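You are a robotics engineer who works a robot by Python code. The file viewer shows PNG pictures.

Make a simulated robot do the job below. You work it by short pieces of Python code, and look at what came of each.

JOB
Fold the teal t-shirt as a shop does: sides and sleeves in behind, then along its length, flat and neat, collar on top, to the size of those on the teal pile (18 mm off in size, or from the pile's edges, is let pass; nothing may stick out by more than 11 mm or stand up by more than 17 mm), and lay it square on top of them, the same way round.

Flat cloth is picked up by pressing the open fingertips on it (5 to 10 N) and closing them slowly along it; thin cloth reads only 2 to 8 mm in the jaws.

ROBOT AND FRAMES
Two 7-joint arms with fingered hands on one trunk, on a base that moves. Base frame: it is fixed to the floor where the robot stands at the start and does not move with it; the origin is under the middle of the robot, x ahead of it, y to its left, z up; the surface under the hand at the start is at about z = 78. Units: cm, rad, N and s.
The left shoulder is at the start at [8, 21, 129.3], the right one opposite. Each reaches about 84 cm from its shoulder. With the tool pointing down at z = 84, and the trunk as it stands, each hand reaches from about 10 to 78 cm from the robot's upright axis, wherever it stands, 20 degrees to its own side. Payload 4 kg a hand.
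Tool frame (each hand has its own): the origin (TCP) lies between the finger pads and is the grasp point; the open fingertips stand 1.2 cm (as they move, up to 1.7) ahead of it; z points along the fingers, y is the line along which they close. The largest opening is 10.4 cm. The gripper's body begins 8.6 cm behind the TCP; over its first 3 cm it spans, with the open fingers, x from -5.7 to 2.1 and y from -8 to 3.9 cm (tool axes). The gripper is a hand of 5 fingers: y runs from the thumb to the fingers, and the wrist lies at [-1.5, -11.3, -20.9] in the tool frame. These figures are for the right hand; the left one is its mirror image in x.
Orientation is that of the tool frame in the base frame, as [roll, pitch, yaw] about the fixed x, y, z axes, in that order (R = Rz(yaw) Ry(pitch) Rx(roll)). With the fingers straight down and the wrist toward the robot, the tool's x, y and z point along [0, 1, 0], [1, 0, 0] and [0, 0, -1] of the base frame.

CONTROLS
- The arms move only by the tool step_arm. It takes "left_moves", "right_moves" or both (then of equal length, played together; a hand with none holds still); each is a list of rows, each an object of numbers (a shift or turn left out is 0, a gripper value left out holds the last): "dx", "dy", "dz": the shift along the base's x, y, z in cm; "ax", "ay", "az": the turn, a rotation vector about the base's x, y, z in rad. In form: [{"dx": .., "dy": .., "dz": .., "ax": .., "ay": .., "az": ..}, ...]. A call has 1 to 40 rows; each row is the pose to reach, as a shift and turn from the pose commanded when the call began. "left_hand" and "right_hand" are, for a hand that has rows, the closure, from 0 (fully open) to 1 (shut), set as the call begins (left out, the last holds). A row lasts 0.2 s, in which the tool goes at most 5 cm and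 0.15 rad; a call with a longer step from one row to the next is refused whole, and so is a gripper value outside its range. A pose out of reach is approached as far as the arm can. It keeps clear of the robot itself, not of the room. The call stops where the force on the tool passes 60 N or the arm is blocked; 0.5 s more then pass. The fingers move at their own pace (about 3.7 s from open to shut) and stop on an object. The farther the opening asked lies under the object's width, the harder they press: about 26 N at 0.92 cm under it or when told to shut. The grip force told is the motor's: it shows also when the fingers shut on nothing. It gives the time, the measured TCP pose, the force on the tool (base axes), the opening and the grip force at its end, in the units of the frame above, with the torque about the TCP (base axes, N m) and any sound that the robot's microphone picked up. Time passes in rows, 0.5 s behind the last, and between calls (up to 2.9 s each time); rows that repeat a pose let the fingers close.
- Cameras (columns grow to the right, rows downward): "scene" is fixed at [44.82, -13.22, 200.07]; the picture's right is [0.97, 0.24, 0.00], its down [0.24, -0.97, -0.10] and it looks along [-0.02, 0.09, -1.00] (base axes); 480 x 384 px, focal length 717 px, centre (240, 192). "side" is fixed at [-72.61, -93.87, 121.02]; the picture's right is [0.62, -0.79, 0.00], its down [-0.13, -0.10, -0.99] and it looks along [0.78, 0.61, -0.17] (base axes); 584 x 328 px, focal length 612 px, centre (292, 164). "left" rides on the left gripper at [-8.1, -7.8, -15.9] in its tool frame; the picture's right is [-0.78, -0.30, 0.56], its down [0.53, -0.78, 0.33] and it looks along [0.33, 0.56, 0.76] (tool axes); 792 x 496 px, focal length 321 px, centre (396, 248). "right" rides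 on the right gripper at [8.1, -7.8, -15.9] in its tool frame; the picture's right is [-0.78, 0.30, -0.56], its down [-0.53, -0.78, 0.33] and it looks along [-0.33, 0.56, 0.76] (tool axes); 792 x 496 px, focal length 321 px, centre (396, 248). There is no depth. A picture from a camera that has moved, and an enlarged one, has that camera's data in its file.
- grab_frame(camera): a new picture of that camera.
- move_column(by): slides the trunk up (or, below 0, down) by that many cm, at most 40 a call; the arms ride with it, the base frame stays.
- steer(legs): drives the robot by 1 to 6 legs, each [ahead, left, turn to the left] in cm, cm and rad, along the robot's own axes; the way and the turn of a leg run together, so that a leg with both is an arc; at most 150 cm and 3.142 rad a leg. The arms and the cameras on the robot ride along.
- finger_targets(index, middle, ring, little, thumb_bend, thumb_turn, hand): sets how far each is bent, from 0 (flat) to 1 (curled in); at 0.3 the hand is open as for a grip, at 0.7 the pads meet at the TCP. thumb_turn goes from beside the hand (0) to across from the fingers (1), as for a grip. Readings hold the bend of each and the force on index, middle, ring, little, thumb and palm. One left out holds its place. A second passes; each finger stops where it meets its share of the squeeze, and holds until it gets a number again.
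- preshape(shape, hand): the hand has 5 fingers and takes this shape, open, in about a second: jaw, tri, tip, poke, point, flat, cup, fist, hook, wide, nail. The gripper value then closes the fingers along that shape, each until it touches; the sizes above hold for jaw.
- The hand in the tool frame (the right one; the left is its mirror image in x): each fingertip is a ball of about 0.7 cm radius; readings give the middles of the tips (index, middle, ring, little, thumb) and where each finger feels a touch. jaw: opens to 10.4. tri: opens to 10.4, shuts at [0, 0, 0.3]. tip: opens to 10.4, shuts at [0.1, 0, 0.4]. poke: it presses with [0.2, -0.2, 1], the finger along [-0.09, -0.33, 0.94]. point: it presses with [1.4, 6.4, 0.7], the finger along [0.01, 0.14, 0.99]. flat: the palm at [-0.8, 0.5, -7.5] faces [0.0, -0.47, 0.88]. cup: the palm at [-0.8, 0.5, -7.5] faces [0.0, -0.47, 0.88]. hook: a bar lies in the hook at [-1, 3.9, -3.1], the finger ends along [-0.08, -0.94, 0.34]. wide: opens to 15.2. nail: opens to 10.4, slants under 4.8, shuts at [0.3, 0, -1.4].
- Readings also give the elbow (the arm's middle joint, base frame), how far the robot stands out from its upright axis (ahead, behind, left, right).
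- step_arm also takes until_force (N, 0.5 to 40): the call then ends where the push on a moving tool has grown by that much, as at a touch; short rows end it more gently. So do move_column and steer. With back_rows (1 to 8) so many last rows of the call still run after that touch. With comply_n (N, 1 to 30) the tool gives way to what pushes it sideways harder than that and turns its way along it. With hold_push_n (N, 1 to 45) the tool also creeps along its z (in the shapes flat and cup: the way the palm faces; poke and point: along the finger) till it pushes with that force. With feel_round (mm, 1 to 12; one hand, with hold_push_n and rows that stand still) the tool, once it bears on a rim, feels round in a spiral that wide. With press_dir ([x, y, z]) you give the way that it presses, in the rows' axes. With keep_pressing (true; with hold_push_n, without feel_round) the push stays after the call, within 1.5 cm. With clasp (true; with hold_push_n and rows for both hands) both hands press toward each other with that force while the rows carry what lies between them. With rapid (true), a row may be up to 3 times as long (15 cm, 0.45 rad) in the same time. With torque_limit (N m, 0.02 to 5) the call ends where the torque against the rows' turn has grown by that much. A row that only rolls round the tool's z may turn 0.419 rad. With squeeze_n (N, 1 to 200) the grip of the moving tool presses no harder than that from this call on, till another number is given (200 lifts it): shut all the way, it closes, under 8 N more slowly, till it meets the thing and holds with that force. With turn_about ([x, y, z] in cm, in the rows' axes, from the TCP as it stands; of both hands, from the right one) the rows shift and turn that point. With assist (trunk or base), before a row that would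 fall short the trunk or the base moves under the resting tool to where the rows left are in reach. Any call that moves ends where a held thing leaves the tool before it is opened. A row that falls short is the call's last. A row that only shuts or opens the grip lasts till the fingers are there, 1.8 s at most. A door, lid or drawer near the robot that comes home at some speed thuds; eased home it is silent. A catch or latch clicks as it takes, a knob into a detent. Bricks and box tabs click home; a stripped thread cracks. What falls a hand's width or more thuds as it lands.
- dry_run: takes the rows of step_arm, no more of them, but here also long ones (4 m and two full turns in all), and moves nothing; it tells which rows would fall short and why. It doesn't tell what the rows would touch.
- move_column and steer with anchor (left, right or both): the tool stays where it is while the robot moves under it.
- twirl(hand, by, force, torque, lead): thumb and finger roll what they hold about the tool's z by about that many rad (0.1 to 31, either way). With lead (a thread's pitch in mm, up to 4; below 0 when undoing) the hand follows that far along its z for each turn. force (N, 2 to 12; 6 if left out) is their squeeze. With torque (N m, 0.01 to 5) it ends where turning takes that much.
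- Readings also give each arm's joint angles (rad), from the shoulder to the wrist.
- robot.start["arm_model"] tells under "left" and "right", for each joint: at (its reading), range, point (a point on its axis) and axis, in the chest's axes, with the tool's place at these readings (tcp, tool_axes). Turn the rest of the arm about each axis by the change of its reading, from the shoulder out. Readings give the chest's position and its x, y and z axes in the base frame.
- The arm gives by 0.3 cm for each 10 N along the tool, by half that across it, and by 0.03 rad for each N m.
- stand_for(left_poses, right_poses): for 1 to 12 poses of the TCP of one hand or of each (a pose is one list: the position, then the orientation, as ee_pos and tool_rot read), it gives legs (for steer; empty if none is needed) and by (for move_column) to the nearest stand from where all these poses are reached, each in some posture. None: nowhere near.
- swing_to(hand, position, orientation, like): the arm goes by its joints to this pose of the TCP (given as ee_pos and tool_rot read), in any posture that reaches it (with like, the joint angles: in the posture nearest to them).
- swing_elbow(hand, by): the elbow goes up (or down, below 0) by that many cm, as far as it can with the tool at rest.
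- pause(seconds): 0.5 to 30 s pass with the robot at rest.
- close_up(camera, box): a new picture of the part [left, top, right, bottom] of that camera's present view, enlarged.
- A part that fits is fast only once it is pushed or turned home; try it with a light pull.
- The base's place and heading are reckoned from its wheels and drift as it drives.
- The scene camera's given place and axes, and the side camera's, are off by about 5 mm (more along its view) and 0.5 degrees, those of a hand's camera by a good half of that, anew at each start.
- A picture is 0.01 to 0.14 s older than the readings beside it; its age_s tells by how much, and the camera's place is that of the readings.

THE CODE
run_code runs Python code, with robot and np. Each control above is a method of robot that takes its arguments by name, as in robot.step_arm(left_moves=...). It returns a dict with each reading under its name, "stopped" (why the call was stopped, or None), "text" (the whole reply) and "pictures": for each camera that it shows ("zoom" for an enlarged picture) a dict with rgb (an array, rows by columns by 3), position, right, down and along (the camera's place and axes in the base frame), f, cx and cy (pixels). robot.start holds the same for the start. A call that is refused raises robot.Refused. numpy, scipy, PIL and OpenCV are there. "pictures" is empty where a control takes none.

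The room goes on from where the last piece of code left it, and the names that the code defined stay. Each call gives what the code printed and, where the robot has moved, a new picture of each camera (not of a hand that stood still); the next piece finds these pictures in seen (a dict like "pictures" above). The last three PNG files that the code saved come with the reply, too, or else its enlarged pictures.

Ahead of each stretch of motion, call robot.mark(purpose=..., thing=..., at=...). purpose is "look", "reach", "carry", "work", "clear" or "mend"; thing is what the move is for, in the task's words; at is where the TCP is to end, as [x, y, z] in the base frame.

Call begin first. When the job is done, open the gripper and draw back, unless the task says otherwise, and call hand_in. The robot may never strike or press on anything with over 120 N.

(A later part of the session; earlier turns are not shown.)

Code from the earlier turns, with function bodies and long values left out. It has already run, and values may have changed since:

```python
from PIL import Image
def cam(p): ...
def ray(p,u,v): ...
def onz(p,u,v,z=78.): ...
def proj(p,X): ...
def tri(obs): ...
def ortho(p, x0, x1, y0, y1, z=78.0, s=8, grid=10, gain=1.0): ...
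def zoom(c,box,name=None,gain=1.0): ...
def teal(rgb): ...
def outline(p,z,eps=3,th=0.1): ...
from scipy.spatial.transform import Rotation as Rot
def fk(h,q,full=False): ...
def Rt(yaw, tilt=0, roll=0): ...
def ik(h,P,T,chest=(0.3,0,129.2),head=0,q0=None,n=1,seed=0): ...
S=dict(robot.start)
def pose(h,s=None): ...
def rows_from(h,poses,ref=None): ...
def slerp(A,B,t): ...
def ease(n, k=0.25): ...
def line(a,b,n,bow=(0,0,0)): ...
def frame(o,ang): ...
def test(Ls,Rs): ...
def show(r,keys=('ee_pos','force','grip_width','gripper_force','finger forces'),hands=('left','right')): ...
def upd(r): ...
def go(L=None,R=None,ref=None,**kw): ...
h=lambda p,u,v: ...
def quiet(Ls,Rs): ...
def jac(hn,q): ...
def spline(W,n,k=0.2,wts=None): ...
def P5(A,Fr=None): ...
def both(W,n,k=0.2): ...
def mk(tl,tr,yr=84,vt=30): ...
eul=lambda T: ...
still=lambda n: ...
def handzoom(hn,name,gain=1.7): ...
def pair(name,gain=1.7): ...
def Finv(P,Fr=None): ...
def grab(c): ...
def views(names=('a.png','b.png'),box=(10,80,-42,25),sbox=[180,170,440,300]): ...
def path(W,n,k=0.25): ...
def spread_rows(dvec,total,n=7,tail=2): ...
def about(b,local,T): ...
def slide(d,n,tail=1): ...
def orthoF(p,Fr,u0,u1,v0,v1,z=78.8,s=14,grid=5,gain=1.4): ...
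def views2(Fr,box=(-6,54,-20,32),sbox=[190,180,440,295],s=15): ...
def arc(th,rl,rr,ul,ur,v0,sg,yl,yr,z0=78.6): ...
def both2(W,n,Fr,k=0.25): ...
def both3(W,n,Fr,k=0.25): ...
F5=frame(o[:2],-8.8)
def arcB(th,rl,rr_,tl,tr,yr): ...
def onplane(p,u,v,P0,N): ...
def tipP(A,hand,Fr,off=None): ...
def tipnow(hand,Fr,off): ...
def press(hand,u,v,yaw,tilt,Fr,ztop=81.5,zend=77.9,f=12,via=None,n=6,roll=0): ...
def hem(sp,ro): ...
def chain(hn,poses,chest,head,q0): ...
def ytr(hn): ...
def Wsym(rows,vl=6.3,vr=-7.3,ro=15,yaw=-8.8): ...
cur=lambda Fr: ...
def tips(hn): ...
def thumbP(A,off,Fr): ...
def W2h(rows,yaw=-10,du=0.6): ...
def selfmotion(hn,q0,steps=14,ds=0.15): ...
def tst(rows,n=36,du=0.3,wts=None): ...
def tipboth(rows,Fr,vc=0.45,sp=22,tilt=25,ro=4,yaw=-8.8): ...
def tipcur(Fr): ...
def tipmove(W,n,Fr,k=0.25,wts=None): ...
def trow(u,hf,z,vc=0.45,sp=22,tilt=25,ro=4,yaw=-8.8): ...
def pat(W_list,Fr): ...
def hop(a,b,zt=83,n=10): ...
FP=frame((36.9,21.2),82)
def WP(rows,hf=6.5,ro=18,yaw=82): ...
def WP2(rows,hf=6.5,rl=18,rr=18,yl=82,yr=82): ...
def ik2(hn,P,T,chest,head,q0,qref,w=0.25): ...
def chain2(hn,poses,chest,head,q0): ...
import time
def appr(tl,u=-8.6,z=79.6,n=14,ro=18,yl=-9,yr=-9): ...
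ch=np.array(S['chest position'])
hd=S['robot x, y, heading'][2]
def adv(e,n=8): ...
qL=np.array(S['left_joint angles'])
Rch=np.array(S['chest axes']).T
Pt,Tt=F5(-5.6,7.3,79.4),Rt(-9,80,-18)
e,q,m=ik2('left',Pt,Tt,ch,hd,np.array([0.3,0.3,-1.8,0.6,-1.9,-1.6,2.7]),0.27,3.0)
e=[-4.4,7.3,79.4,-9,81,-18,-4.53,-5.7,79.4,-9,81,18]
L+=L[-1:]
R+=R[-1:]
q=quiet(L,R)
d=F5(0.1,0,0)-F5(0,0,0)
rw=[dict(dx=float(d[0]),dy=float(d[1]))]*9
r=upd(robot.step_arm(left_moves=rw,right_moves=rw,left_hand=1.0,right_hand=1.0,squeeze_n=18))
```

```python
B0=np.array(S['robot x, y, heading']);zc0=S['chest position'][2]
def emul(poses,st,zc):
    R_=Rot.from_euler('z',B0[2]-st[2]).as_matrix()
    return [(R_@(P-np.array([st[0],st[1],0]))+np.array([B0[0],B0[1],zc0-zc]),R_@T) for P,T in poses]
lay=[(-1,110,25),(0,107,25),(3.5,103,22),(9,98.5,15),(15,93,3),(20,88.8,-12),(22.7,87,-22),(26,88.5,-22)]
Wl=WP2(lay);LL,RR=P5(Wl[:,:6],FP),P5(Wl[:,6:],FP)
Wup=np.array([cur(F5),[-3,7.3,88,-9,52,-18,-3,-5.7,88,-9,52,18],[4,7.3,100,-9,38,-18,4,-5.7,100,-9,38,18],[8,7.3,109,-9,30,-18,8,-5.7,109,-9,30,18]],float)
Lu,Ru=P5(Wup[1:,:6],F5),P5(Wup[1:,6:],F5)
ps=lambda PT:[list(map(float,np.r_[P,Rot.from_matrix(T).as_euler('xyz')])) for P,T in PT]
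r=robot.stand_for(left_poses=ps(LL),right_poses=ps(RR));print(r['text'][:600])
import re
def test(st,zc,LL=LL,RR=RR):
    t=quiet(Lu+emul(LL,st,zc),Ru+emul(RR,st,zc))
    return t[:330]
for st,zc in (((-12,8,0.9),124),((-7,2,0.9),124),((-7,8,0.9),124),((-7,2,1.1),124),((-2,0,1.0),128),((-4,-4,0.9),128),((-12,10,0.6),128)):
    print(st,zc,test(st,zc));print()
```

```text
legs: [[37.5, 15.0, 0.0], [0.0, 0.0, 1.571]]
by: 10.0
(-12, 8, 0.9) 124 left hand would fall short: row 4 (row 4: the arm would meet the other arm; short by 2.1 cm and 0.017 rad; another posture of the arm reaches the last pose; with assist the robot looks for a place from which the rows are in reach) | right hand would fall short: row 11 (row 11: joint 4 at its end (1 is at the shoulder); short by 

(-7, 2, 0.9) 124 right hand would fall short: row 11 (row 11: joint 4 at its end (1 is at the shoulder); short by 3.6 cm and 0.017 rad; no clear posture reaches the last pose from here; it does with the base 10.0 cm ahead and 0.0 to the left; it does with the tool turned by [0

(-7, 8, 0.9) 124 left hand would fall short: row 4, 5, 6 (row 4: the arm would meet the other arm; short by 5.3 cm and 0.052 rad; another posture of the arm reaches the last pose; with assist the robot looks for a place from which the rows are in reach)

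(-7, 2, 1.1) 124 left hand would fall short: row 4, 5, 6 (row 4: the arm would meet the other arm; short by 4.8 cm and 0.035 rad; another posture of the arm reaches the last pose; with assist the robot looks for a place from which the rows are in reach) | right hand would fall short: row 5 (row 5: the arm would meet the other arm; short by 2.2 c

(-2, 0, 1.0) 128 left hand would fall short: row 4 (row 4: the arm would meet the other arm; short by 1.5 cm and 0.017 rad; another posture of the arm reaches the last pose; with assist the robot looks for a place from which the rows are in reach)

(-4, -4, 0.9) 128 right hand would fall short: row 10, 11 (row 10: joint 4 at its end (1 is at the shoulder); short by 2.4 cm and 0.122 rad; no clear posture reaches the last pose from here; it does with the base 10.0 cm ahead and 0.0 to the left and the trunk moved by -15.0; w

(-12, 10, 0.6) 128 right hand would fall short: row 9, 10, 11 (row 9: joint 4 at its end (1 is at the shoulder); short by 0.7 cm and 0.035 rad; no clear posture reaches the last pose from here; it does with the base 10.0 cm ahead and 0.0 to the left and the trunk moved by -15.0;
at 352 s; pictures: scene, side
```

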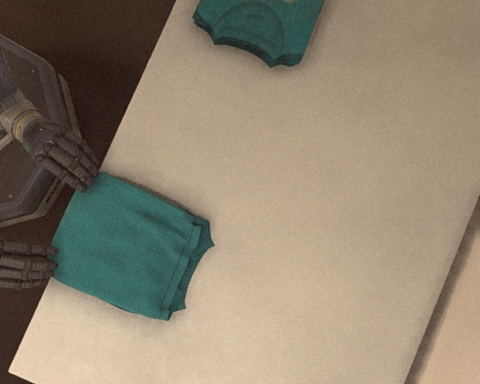

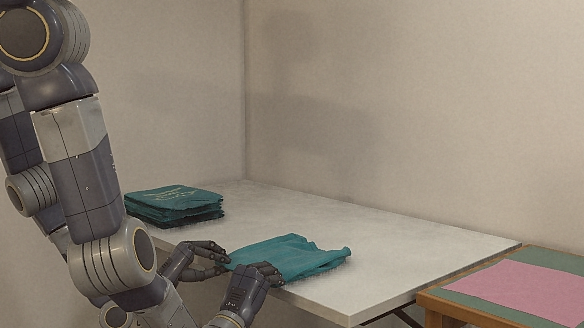

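```python
def score(t):
    if t.startswith('every'): return 0.
    s=0
    for m in re.finditer(r'row ([\d, ]+) \(row \d+: (.*?)short by ([\d.]+) cm and ([\d.]+) rad',t):
        s+=len(m.group(1).split(','))*(0.3+float(m.group(3))+20*float(m.group(4)))
    return round(s if s else 99,1)
def full(L,R):
    t=robot.dry_run(left_moves=rows_from('left',L),right_moves=rows_from('right',R))['text']
    return ' | '.join(l for l in t.split('\n') if 'fingertips' not in l)
lay=[(-1,110,25),(0,107,25),(3.5,103,22),(9,98.5,15),(15,93,3),(20,88.8,-12),(22.7,87,-22),(25.5,88.5,-15)]
res=[]
t0=time.time()
for yl,yr in ((82,82),(74,84)):
  Wl=WP2(lay,yl=yl,yr=yr);LL,RR=P5(Wl[:,:6],FP),P5(Wl[:,6:],FP)
  for x,y in ((-3,-4),(-3,0),(-3,4),(-8,3),(-8,7),(-13,8)):
    for th in (0.75,0.9,1.05,1.2):
      for zc in (120,128):
        t=full(Lu+emul(LL,(x,y,th),zc),Ru+emul(RR,(x,y,th),zc))
        res.append((score(t),yl,yr,x,y,th,zc,re.sub(r'; (no clear|another|it does|with assist).*?(\||$)','|',t)[:230]))
print(time.time()-t0)
for r_ in sorted(res)[:30]: print(r_)
```

```text
45.83384346961975
(0.0, 74, 84, -8, 3, 0.9, 120, 'every row is in reach')
(0.0, 74, 84, -8, 7, 0.75, 120, 'every row is in reach')
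(0.0, 74, 84, -3, -4, 1.05, 120, 'every row is in reach')
(0.0, 74, 84, -3, -4, 1.2, 128, 'every row is in reach')
(0.0, 74, 84, -3, 0, 0.9, 120, 'every row is in reach')
(0.0, 74, 84, -3, 4, 0.75, 120, 'every row is in reach')
(0.0, 82, 82, -8, 7, 0.75, 120, 'every row is in reach')
(0.0, 82, 82, -3, -4, 1.05, 120, 'every row is in reach')
(0.0, 82, 82, -3, 0, 0.9, 120, 'every row is in reach')
(0.0, 82, 82, -3, 4, 0.75, 120, 'every row is in reach')
(0.7, 82, 82, -8, 3, 0.9, 120, 'left hand would fall short: row 4 (row 4: the arm would meet the other arm; short by 0.4 cm and 0.0 rad|')
(1.0, 74, 84, -3, -4, 1.2, 120, 'left hand would fall short: row 4 (row 4: the arm would meet the other arm; short by 0.7 cm and 0.0 rad|')
(1.2, 74, 84, -3, 0, 1.05, 128, 'left hand would fall short: row 4 (row 4: the arm would meet the other arm; short by 0.9 cm and 0.0 rad|')
(1.7, 82, 82, -13, 8, 0.9, 120, 'left hand would fall short: row 4 (row 4: the arm would meet the other arm; short by 1.1 cm and 0.017 rad|')
(1.8, 74, 84, -3, 0, 1.05, 120, 'left hand would fall short: row 4 (row 4: the arm would meet the other arm; short by 1.5 cm and 0.0 rad|')
(1.9, 82, 82, -3, 0, 0.9, 128, 'right hand would fall short: row 10, 11 (row 10: joint 4 at its end (1 is at the shoulder); short by 0.3 cm and 0.017 rad; the last pose is in reach with the trunk moved by -5.0 cm|')
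(2.1, 82, 82, -3, -4, 1.05, 128, 'right hand would fall short: row 10, 11 (row 10: joint 4 at its end (1 is at the shoulder); short by 0.4 cm and 0.017 rad; the last pose is in reach with the trunk moved by -5.0 cm|')
(2.1, 82, 82, -3, 4, 0.75, 128, 'right hand would fall short: row 10, 11 (row 10: joint 4 at its end (1 is at the shoulder); short by 0.4 cm and 0.017 rad; the last pose is in reach with the trunk moved by -5.0 cm|')
(2.2, 74, 84, -3, 4, 0.9, 128, 'left hand would fall short: row 4 (row 4: the arm would meet the other arm; short by 1.6 cm and 0.017 rad|')
(2.3, 74, 84, -3, 0, 0.9, 128, 'right hand would fall short: row 10, 11 (row 10: joint 4 at its end (1 is at the shoulder); short by 0.5 cm and 0.017 rad; the last pose is in reach with the trunk moved by -5.0 cm|')
(2.3, 82, 82, -3, -4, 1.2, 128, 'left hand would fall short: row 4 (row 4: the arm would meet the other arm; short by 2.0 cm and 0.0 rad|')
(2.7, 74, 84, -3, 4, 0.9, 120, 'left hand would fall short: row 4 (row 4: the arm would meet the other arm; short by 2.1 cm and 0.017 rad|')
(3.0, 74, 84, -3, -4, 1.05, 128, 'right hand would fall short: row 10, 11 (row 10: joint 4 at its end (1 is at the shoulder); short by 0.5 cm and 0.035 rad; the last pose is in reach with the trunk moved by -5.0 cm|')
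(3.2, 74, 84, -3, 4, 0.75, 128, 'right hand would fall short: row 10, 11 (row 10: joint 4 at its end (1 is at the shoulder); short by 0.6 cm and 0.035 rad; the last pose is in reach with the trunk moved by -5.0 cm|')
(3.2, 82, 82, -3, 0, 1.05, 128, 'left hand would fall short: row 4 (row 4: the arm would meet the other arm; short by 2.6 cm and 0.017 rad|')
(4.3, 74, 84, -13, 8, 0.9, 120, 'left hand would fall short: row 4, 5 (row 4: the arm would meet the other arm; short by 1.5 cm and 0.017 rad|')
(4.5, 82, 82, -8, 3, 0.9, 128, 'right hand would fall short: row 10, 11 (row 10: joint 4 at its end (1 is at the shoulder); short by 0.9 cm and 0.052 rad; the last pose is in reach with the trunk moved by -5.0 cm|')
(4.7, 82, 82, -3, -4, 0.9, 120, 'right hand would fall short: row 10, 11 (row 10: joint 4 at its end (1 is at the shoulder); short by 1.0 cm and 0.052 rad|')
(4.7, 82, 82, -3, 0, 0.75, 120, 'right hand would fall short: row 10, 11 (row 10: joint 4 at its end (1 is at the shoulder); short by 1.0 cm and 0.052 rad|')
(4.9, 74, 84, -8, 3, 0.9, 128, 'right hand would fall short: row 10, 11 (row 10: joint 4 at its end (1 is at the shoulder); short by 1.1 cm and 0.052 rad; the last pose is in reach with the trunk moved by -10.0 cm|')
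at 352 s; pictures: scene, side
```

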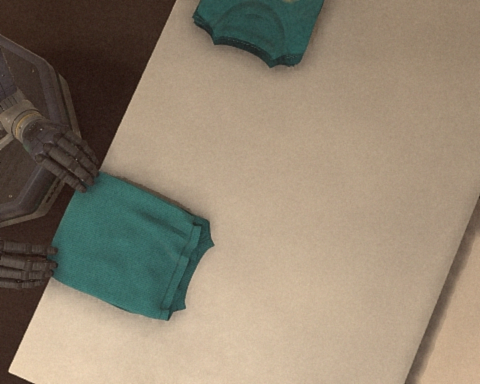

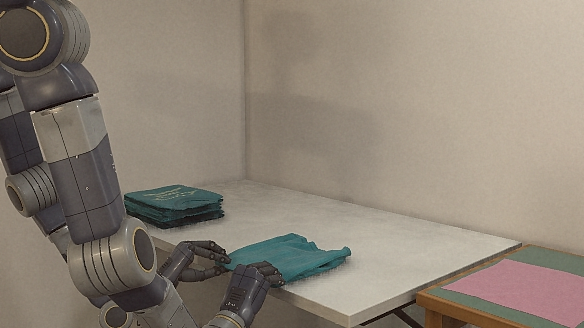

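```python
c0=np.array(cur(F5),float)
W=np.array([c0,[-4.9,7.3,80.8,-9.5,77,-18,-5.0,-5.7,80.8,-8.5,77,18],[-4.2,7.3,84,-9.5,64,-18.5,-4.3,-5.7,84,-8.5,64,18.5],[-2.6,7.3,88,-10,52,-19,-2.7,-5.7,88,-8,52,19]],float)
L,R=both3(W,11,F5)
q=quiet(L,R);print(q)
if q.startswith('every'):
    robot.mark(purpose='carry',thing='teal t-shirt (lift by the fold end)',at=F5(-2.6,7.3,88).tolist())
    go(L,R)
    print(cur(F5))
    for hn in ('left','right'): print(hn,S[hn+'_fingertips'],S[hn+'_joint angles'])
    zoom('side',[190,190,400,310],'a.png',1.5);zoom('left',[330,170,750,450],'b.png',1.9);zoom('right',[42,170,462,450],'c.png',1.9)
```

```text
every row is in reach
t 355.1 stopped None chest [-31.19, 2.4, 124.24]
  left {'ee_pos': [18.05, -8.05, 88.03], 'force': [0.5, -2.9, -1.0], 'grip_width': 0.0, 'gripper_force': 7.9, 'finger forces': [0.0, 0.0, 0.1, 0.0, 0.0, 0.1]}
  right {'ee_pos': [15.97, -20.96, 88.1], 'force': [1.3, -1.5, 0.8], 'grip_width': 0.0, 'gripper_force': 8.1, 'finger forces': [0.1, 0.1, 0.0, 0.1, 0.1, 0.0]}
[np.float64(-2.31), np.float64(7.38), np.float64(88.03), np.float64(-10.184974332983268), np.float64(52.12258163648771), np.float64(-18.97620249913434), np.float64(-2.4), np.float64(-5.7), np.float64(88.1), np.float64(-8.536343871064549), np.float64(52.30121826778907), np.float64(19.639073147002932)]
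left [[-0.59, 0.35, 0.44], [1.25, 0.28, 0.53], [2.8, 0.05, -0.01], [4.25, 0.21, -1.3], [0.01, -1.47, 0.52]] [1.197, 0.422, -2.224, 1.543, -1.497, -0.85, 2.159]
right [[0.84, 0.33, 0.42], [-1.12, 0.22, 0.43], [-2.83, 0.08, 0.04], [-4.24, 0.2, -1.18], [0.2, -1.27, 0.54]] [1.642, 0.454, -2.19, 1.534, 0.656, 0.321, -0.058]
at 356 s; pictures: scene, right, left, side, a.png, b.png, c.png
```

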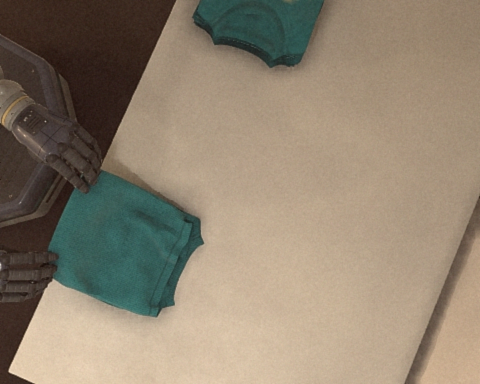

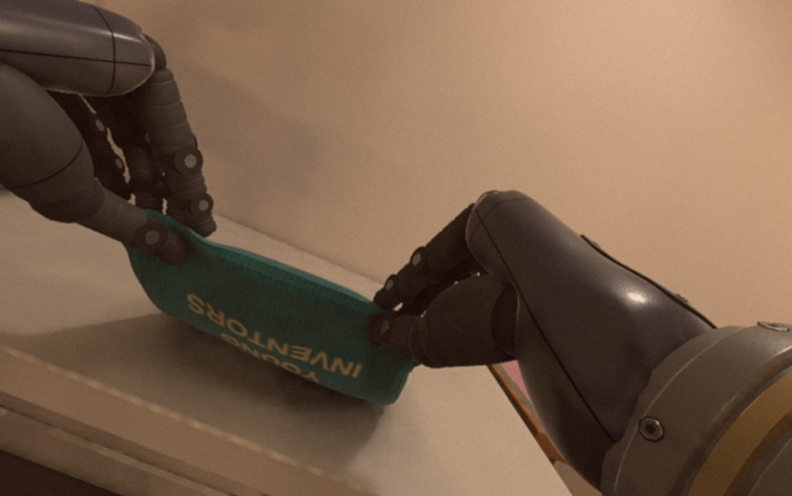

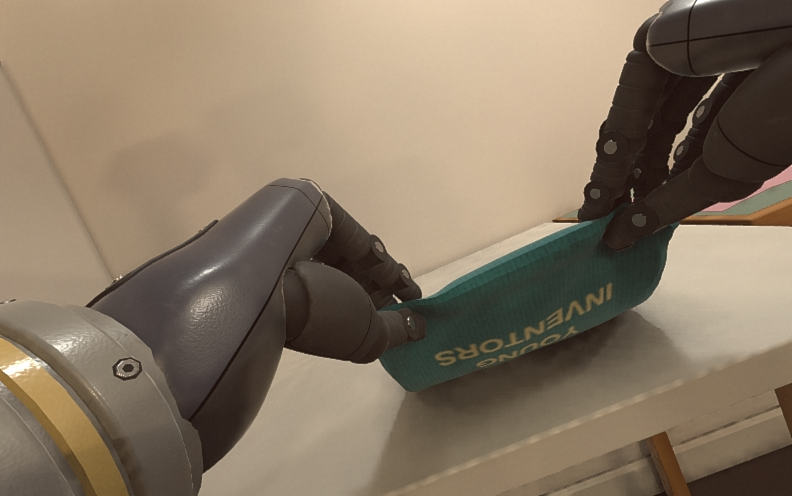

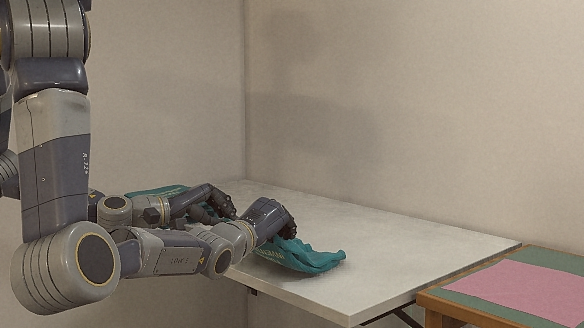

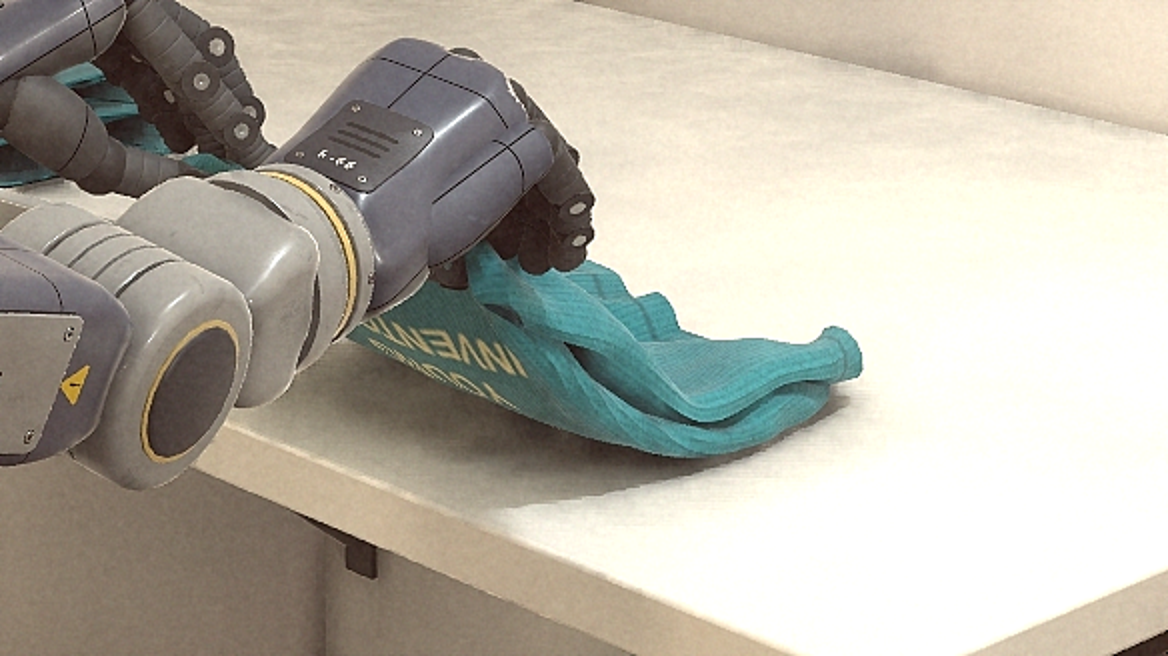

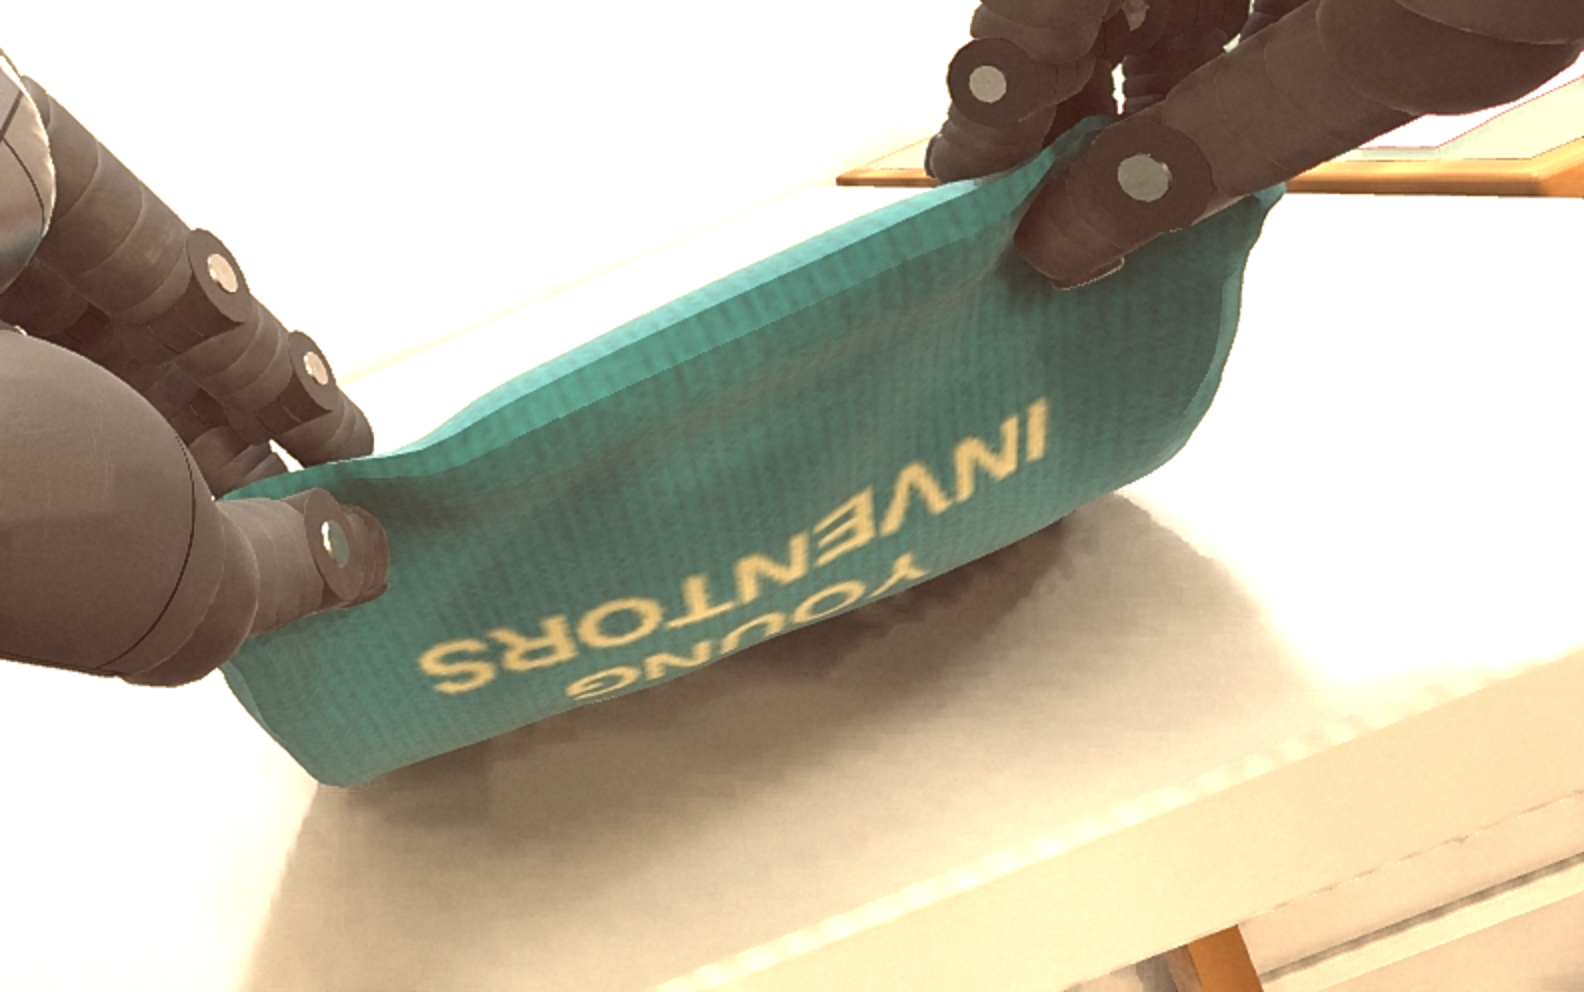

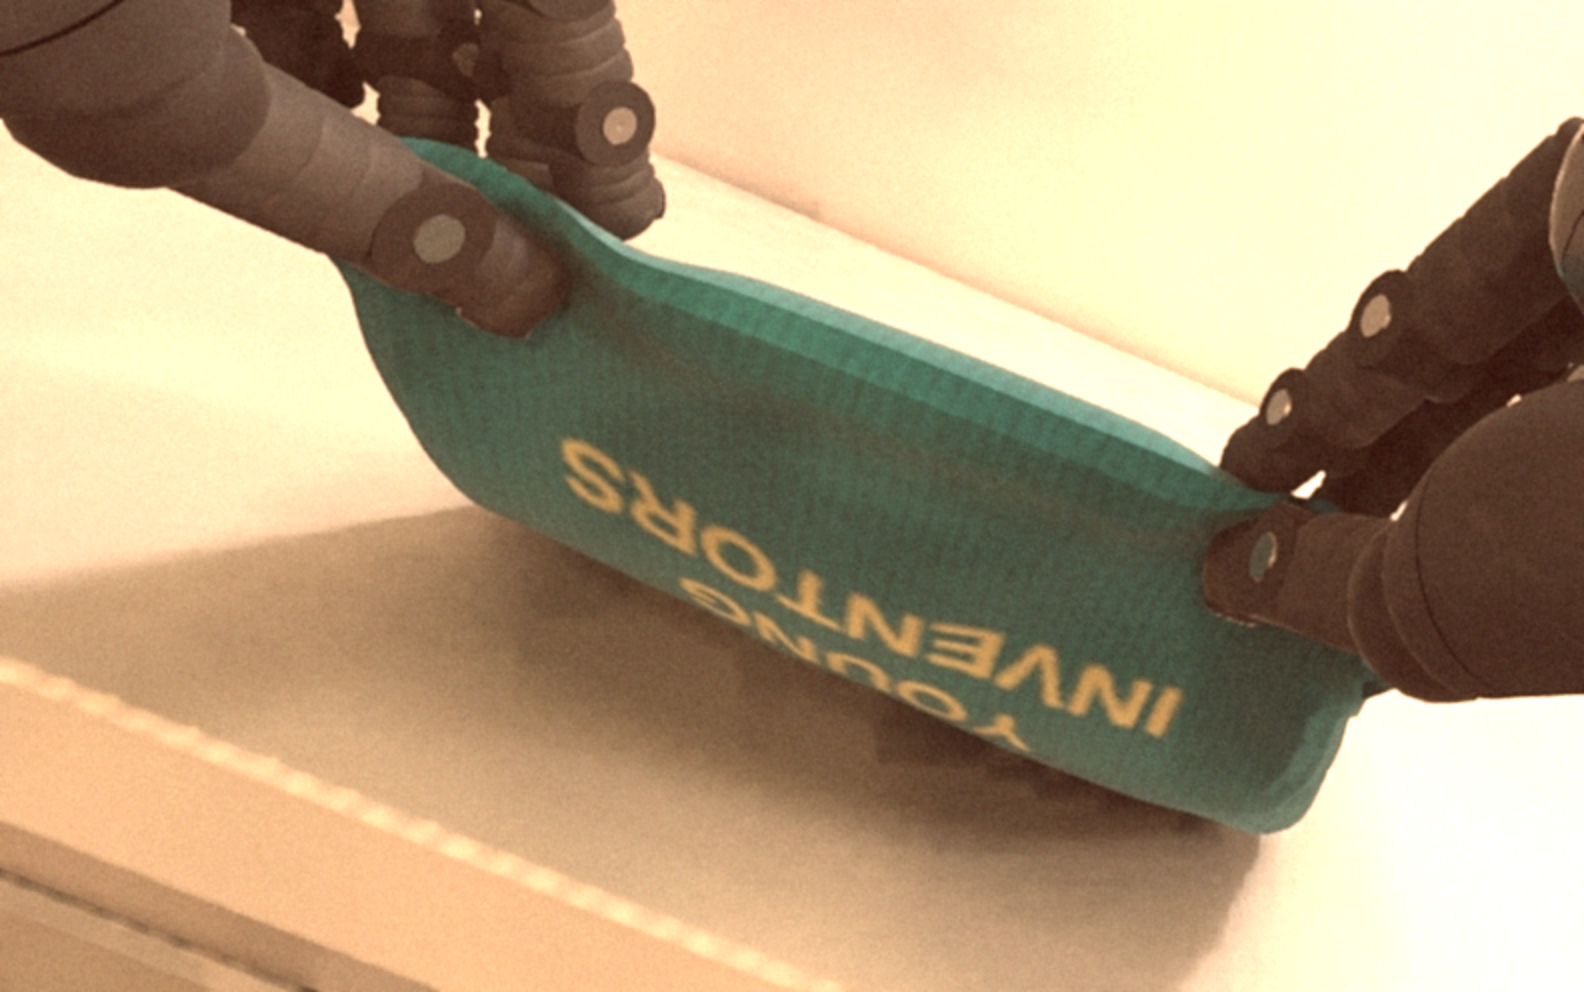

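```python
c0=np.array(cur(F5),float)
def row2(u,z,t,vc=0.8,yaw=-9,sp=1.5,ro=19): return [u,vc+6.5,z,yaw-sp,t,-ro,u,vc-6.5,z,yaw+sp,t,ro]
W=np.array([c0,row2(1.5,94,42),row2(5.5,100,33),row2(7.0,105,28),row2(6.5,109,26)],float)
L,R=both3(W,16,F5,0.3)
q=quiet(L,R);print(q)
if q.startswith('every'):
    robot.mark(purpose='carry',thing='teal t-shirt (lift till it hangs)',at=F5(6.5,7.3,109).tolist())
    go(L,R)
    print(cur(F5))
    for hn in ('left','right'): print(hn,S[hn+'_fingertips'],S[hn+'_joint angles'])
    ps1=zoom('side',[200,100,400,280],'a.png',1.5);orthoF(grab('scene'),F5,-10,24,-18,20,z=100,s=20).save('b.png')
```

```text
every row is in reach
t 359.2 stopped None chest [-31.05, 2.36, 124.27]
  left {'ee_pos': [26.76, -9.45, 108.93], 'force': [0.8, -3.5, -0.2], 'grip_width': 0.0, 'gripper_force': 8.1, 'finger forces': [0.1, 0.1, 0.0, 0.0, 0.1, 0.0]}
  right {'ee_pos': [24.78, -22.31, 109.01], 'force': [1.3, -0.1, -0.7], 'grip_width': 0.0, 'gripper_force': 7.6, 'finger forces': [0.1, 0.0, 0.0, 0.0, 0.0, 0.1]}
[np.float64(6.51), np.float64(7.33), np.float64(108.93), np.float64(-10.407511461476492), np.float64(25.990333642590418), np.float64(-18.80731165701827), np.float64(6.52), np.float64(-5.68), np.float64(109.01), np.float64(-7.084369515332438), np.float64(25.823133598956428), np.float64(18.393688102117718)]
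left [[-0.59, 0.35, 0.44], [1.14, 0.28, 0.39], [2.8, 0.05, -0.01], [4.25, 0.21, -1.3], [-0.01, -1.5, 0.49]] [0.522, 0.993, -1.192, 1.838, 0.204, -1.23, 1.154]
right [[0.84, 0.33, 0.42], [-1.12, 0.22, 0.43], [-2.83, 0.08, 0.04], [-4.24, 0.2, -1.18], [0.2, -1.27, 0.54]] [0.621, 0.862, -0.941, 1.751, 0.599, -1.04, 0.527]
at 360 s; pictures: scene, right, left, side, a.png, b.png
```

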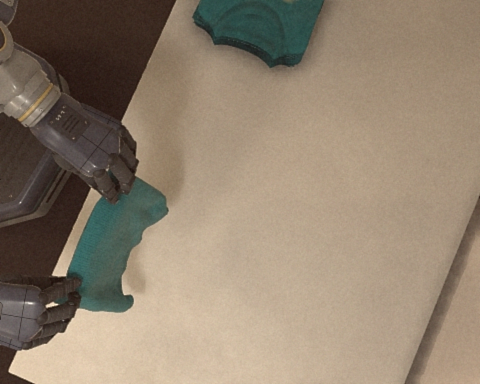

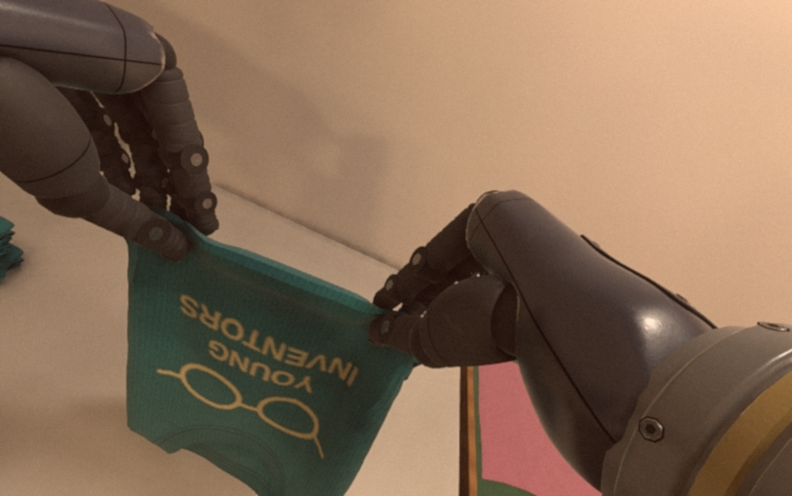

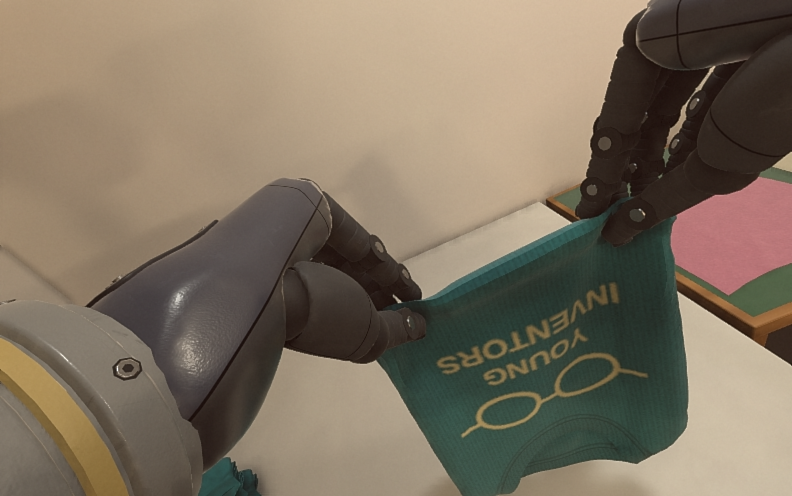

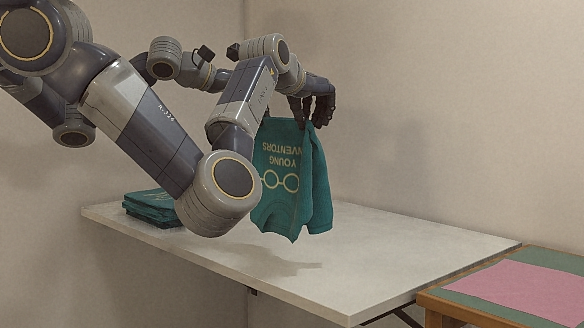

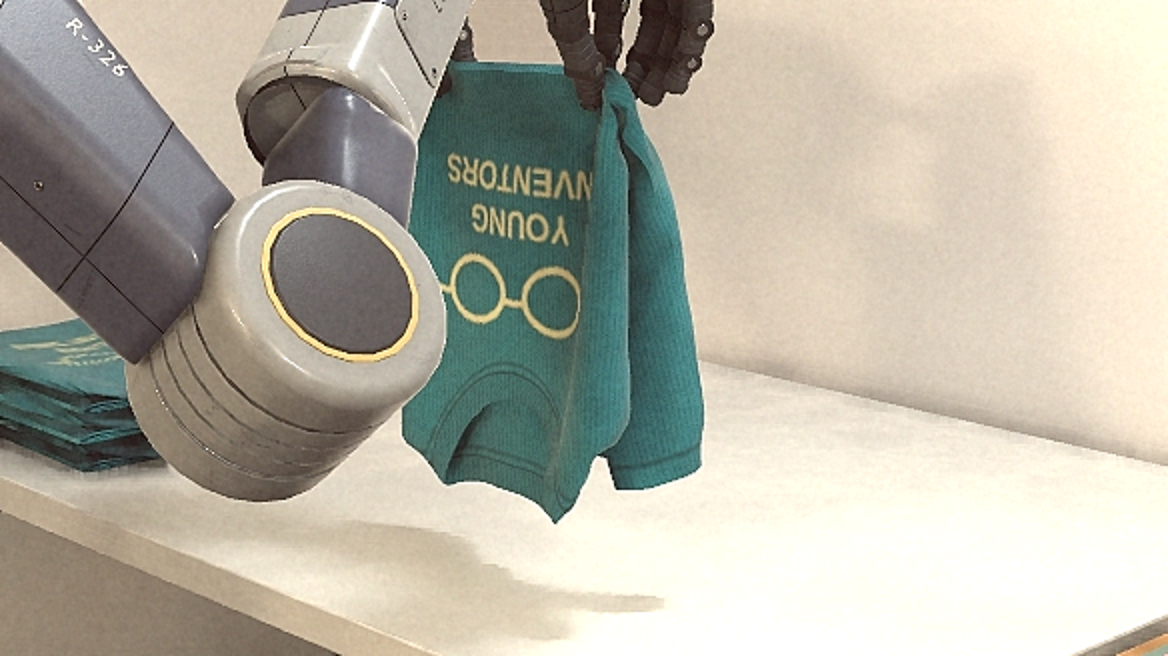

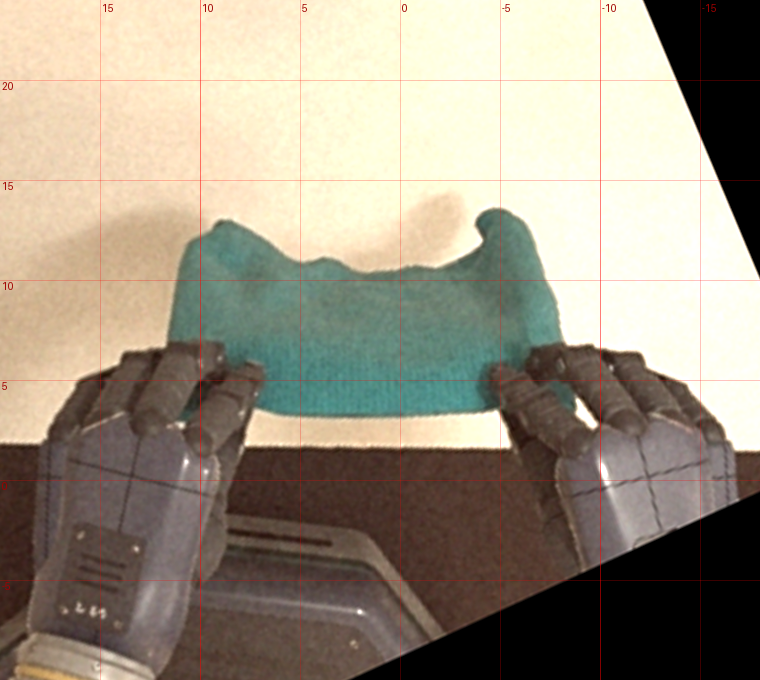

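```python
pS=zoom('side',[240,140,350,250],'a.png',1.5)
pC=zoom('scene',[40,160,200,330],'b.png',1.7)
pL=grab('left');pR=grab('right')
print(pS['rgb'].shape,pC['rgb'].shape)
ims=[np.clip(p_['rgb']*1.8,0,255).astype(np.uint8) for p_ in (pL,pR)]
Image.fromarray(np.hstack([ims[0][180:,340:740],ims[1][180:,60:460]])).resize((1600,632),Image.BICUBIC).save('c.png')
```

```text
(328, 584, 3) (384, 480, 3)
at 360 s; pictures: a.png, b.png, c.png
```

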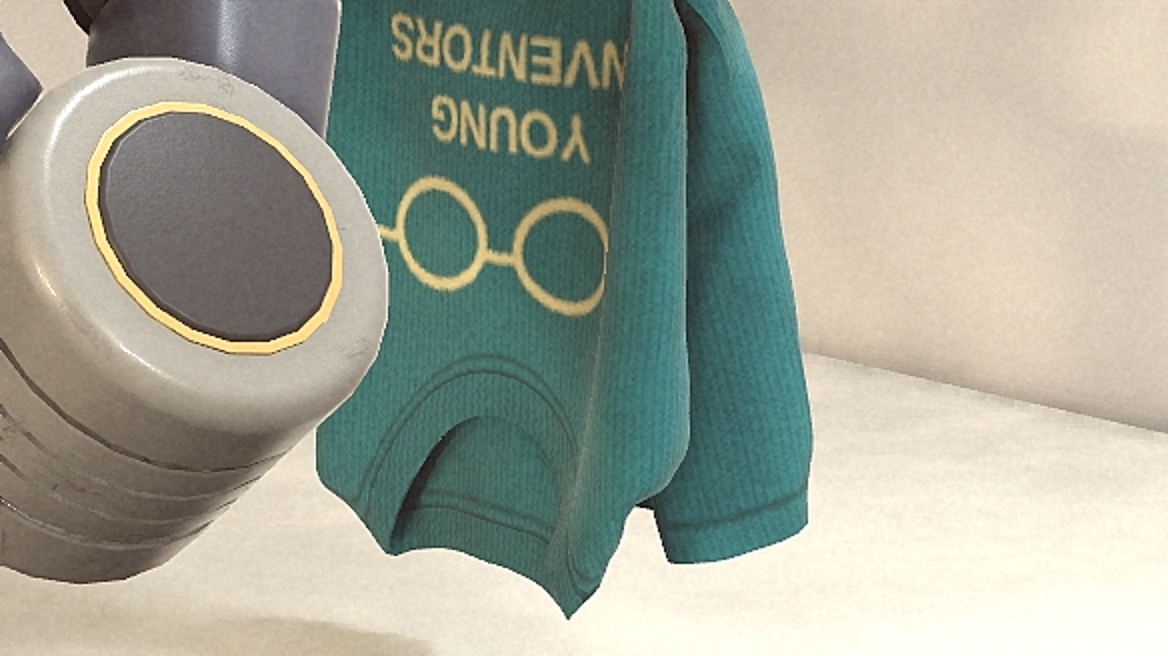

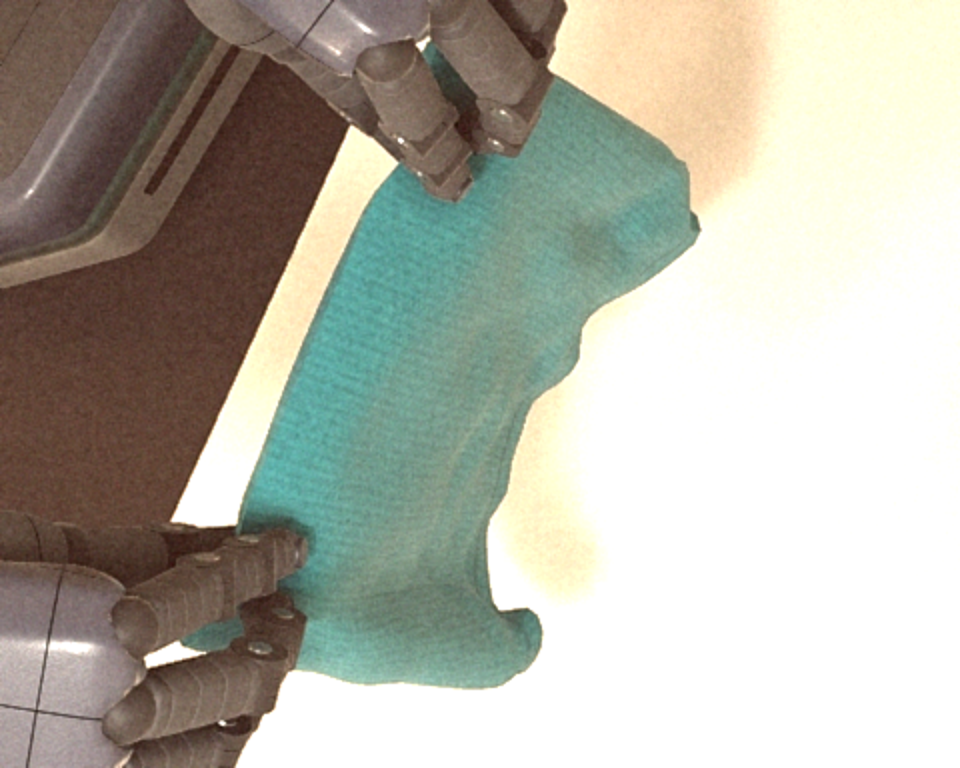

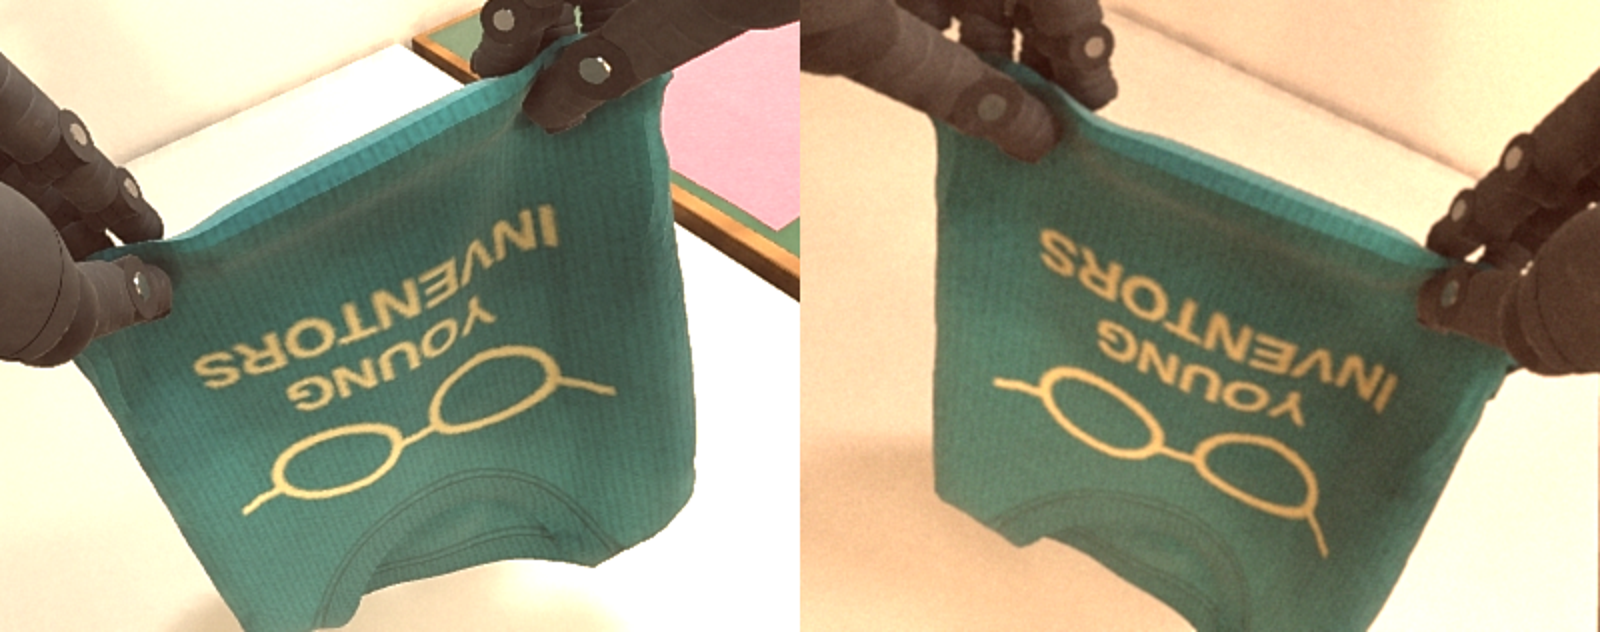

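```python
def T_(name,obs):
    X,res=tri(obs);print(name,Finv(X,F5),[r_.tolist() for r_ in res]);return X
T_('temple L',[(pL,462.5,436.5),(pR,157.5,371)])
T_('temple R',[(pL,647,376),(pR,323.5,457.5)])
T_('bridge',[(pL,548,398),(pR,250,407.5)])
T_('bridge side',[(pL,548,398),(pR,250,407.5),(pS,250,129)])
T_('peak R',[(pL,637,463.5),(pS,285,310)])
T_('peak L',[(pR,170,453.5),(pS,195,277.5)])
T_('peak L2',[(pR,170,453.5),(pL,507,494)])
T_('shoulder L',[(pR,129,428.5),(pS,159,236)])
T_('shoulder R',[(pL,685,428.5),(pS,338,238)])
T_('hem R',[(pC,270,315),(pS,404,261)])
T_('I top',[(pL,340+546/2,180+206/2),(pR,60+(1394-800)/2,180+378/2)])
T_('S',[(pL,340+205/2,180+358/2),(pR,60+(1048-800)/2,180+232/2)])
T_('thumbR',[(pL,340+545/2,180+108/2),(pR,60+(1440-800)/2,180+305/2)])
print([Finv(tips(h_)[4],F5) for h_ in ('left','right')])
```

```text
temple L [ 4.99  7.51 95.99] [[1.7, 3.5], [2.3, -3.4]]
temple R [ 3.68 -6.11 96.53] [[2.9, 3.4], [1.4, -4.0]]
bridge [ 5.36  0.37 95.62] [[2.3, 3.5], [1.8, -3.7]]
bridge side [ 4.77  0.59 96.1 ] [[3.2, 8.3], [-4.4, -1.2], [9.7, -3.9]]
peak R [ 3.04 -4.64 84.6 ] [[0.8, 8.2], [8.2, -3.7]]
peak L [ 4.22  6.29 84.14] [[-6.3, 3.3], [6.5, -0.9]]
peak L2 [ 5.65  6.59 82.04] [[2.1, -3.5], [1.8, 3.6]]
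shoulder L [ 3.88  9.89 86.58] [[-7.7, 3.3], [7.0, -0.6]]
shoulder R [ 3.04 -8.47 89.93] [[-0.6, -5.2], [-4.8, 2.6]]
hem R [12.04 -5.91 86.32] [[1.9, 5.1], [-5.5, -0.2]]
I top [  5.53  -5.41 104.34] [[3.1, 3.9], [1.6, -4.4]]
S [  5.42   6.24 104.29] [[2.1, 4.1], [2.4, -4.1]]
thumbR [  5.58  -5.57 108.03] [[3.2, 4.3], [1.7, -4.8]]
[array([  5.36,   7.19, 107.86]), array([  5.56,  -5.35, 108.05])]
at 360 s; pictures: none, as the robot has not moved
```

```python
layA=[(-9,104.5,24),(-5,101.5,24),(2,101.3,22)]
layB=[(8,100,16),(13.5,96.5,8),(17.5,92,-4),(20,88.6,-14),(22.7,87,-22),(25.5,88.5,-15)]
def WPs(rows,sp=(6,0),lead=0.,vc=0.,hf=6.5,ro=19):
    out=[]
    for i,(u,z,t) in enumerate(rows):
        out.append([u-lead/2,vc+hf,z,82-sp[0],t,-ro,u+lead/2,vc-hf,z,82+sp[1],t,ro])
    return np.array(out,float)
def PP(W,Fr=FP): return P5(W[:,:6],Fr),P5(W[:,6:],Fr)
short=lambda t:re.sub(r'; (no clear|another|it does|with assist|the last pose).*?(\||$)','|',t)[:200]
res=[]
for x,y in ((-3,-8),(-3,-4),(-3,0),(-3,4),(-8,-1),(-8,3),(-8,7),(-13,8)):
  for th in (0.6,0.75,0.9,1.05):
    for dr in (0,9):
        st=(x,y,th);stA=(x-dr*0.139,y-dr*0.99,th)
        LA,RA=PP(WPs(layA[:1] if dr else layA,sp=(7,1)));LB,RB=PP(WPs(([(0,101.5,24)] if dr else [])+layB,sp=(4,1)))
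        t=full(emul(LA,stA,119.7)+emul(LB,st,119.7),emul(RA,stA,119.7)+emul(RB,st,119.7))
        res.append((score(t),dr,x,y,th,short(t)))
for r_ in sorted(res)[:26]: print(r_)
```

```text
(0.0, 9, -8, -1, 1.05, 'every row is in reach')
(0.0, 9, -8, 3, 0.9, 'every row is in reach')
(0.0, 9, -8, 7, 0.75, 'every row is in reach')
(0.0, 9, -3, -4, 1.05, 'every row is in reach')
(0.0, 9, -3, 0, 0.9, 'every row is in reach')
(0.0, 9, -3, 4, 0.75, 'every row is in reach')
(0.9, 9, -13, 8, 0.9, 'left hand would fall short: row 1 (row 1: the arm would meet the other arm; short by 0.6 cm and 0.0 rad|')
(3.0, 9, -3, 0, 1.05, 'left hand would fall short: row 1, 2 (row 1: the arm would meet the other arm; short by 1.2 cm and 0.0 rad|')
(3.7, 0, -8, -1, 0.75, 'right hand would fall short: row 7, 8, 9 (row 7: joint 4 at its end (1 is at the shoulder); short by 0.6 cm and 0.017 rad|')
(3.7, 9, -8, -1, 0.75, 'right hand would fall short: row 6, 7, 8 (row 6: joint 4 at its end (1 is at the shoulder); short by 0.6 cm and 0.017 rad|')
(4.7, 9, -3, 4, 0.9, 'left hand would fall short: row 1, 2 (row 1: the arm would meet the other arm; short by 1.7 cm and 0.017 rad|')
(4.9, 9, -3, -8, 1.05, 'right hand would fall short: row 7, 8 (row 7: joint 4 at its end (1 is at the shoulder); short by 1.1 cm and 0.052 rad|')
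(4.9, 9, -3, -4, 0.9, 'right hand would fall short: row 7, 8 (row 7: joint 4 at its end (1 is at the shoulder); short by 1.1 cm and 0.052 rad|')
(4.9, 9, -3, 0, 0.75, 'right hand would fall short: row 7, 8 (row 7: joint 4 at its end (1 is at the shoulder); short by 1.1 cm and 0.052 rad|')
(5.0, 0, -3, -8, 0.6, 'right hand would fall short: row 6, 7, 8, 9 (row 6: joint 4 at its end (1 is at the shoulder); short by 0.6 cm and 0.017 rad|')
(5.0, 9, -3, -8, 0.6, 'right hand would fall short: row 5, 6, 7, 8 (row 5: joint 4 at its end (1 is at the shoulder); short by 0.6 cm and 0.017 rad|')
(5.1, 9, -3, 4, 0.6, 'right hand would fall short: row 7, 8 (row 7: joint 4 at its end (1 is at the shoulder); short by 1.2 cm and 0.052 rad|')
(5.9, 9, -8, 7, 0.9, 'left hand would fall short: row 1, 2 (row 1: the arm would meet the other arm; short by 2.3 cm and 0.017 rad|')
(6.0, 0, -8, 3, 0.6, 'right hand would fall short: row 7, 8, 9 (row 7: joint 4 at its end (1 is at the shoulder); short by 1.0 cm and 0.035 rad|')
(6.0, 9, -8, 3, 0.6, 'right hand would fall short: row 6, 7, 8 (row 6: joint 4 at its end (1 is at the shoulder); short by 1.0 cm and 0.035 rad|')
(6.6, 9, -8, -1, 0.9, 'right hand would fall short: row 7, 8 (row 7: joint 4 at its end (1 is at the shoulder); short by 1.6 cm and 0.07 rad|')
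(7.0, 9, -8, 3, 0.75, 'right hand would fall short: row 7, 8 (row 7: joint 4 at its end (1 is at the shoulder); short by 1.8 cm and 0.07 rad|')
(7.3, 0, -3, -8, 1.05, 'left hand would fall short: row 1 (row 1: the arm would meet the other arm; short by 1.8 cm and 0.017 rad| right hand would fall short: row 8, 9 (row 8: joint 4 at its end (1 is at the shoulder); shor')
(8.1, 0, -3, -4, 0.9, 'left hand would fall short: row 1 (row 1: the arm would meet the other arm; short by 2.6 cm and 0.017 rad| right hand would fall short: row 8, 9 (row 8: joint 4 at its end (1 is at the shoulder); shor')
(8.3, 9, -13, 8, 0.75, 'right hand would fall short: row 7, 8 (row 7: joint 4 at its end (1 is at the shoulder); short by 2.1 cm and 0.087 rad|')
(8.3, 9, -8, 3, 1.05, 'left hand would fall short: row 1, 2 (row 1: the arm would meet the other arm; short by 2.3 cm and 0.017 rad| right hand would fall short: row 2 (row 2: the arm would meet the other arm; short by 2.1 ')
at 360 s; pictures: scene, side
```

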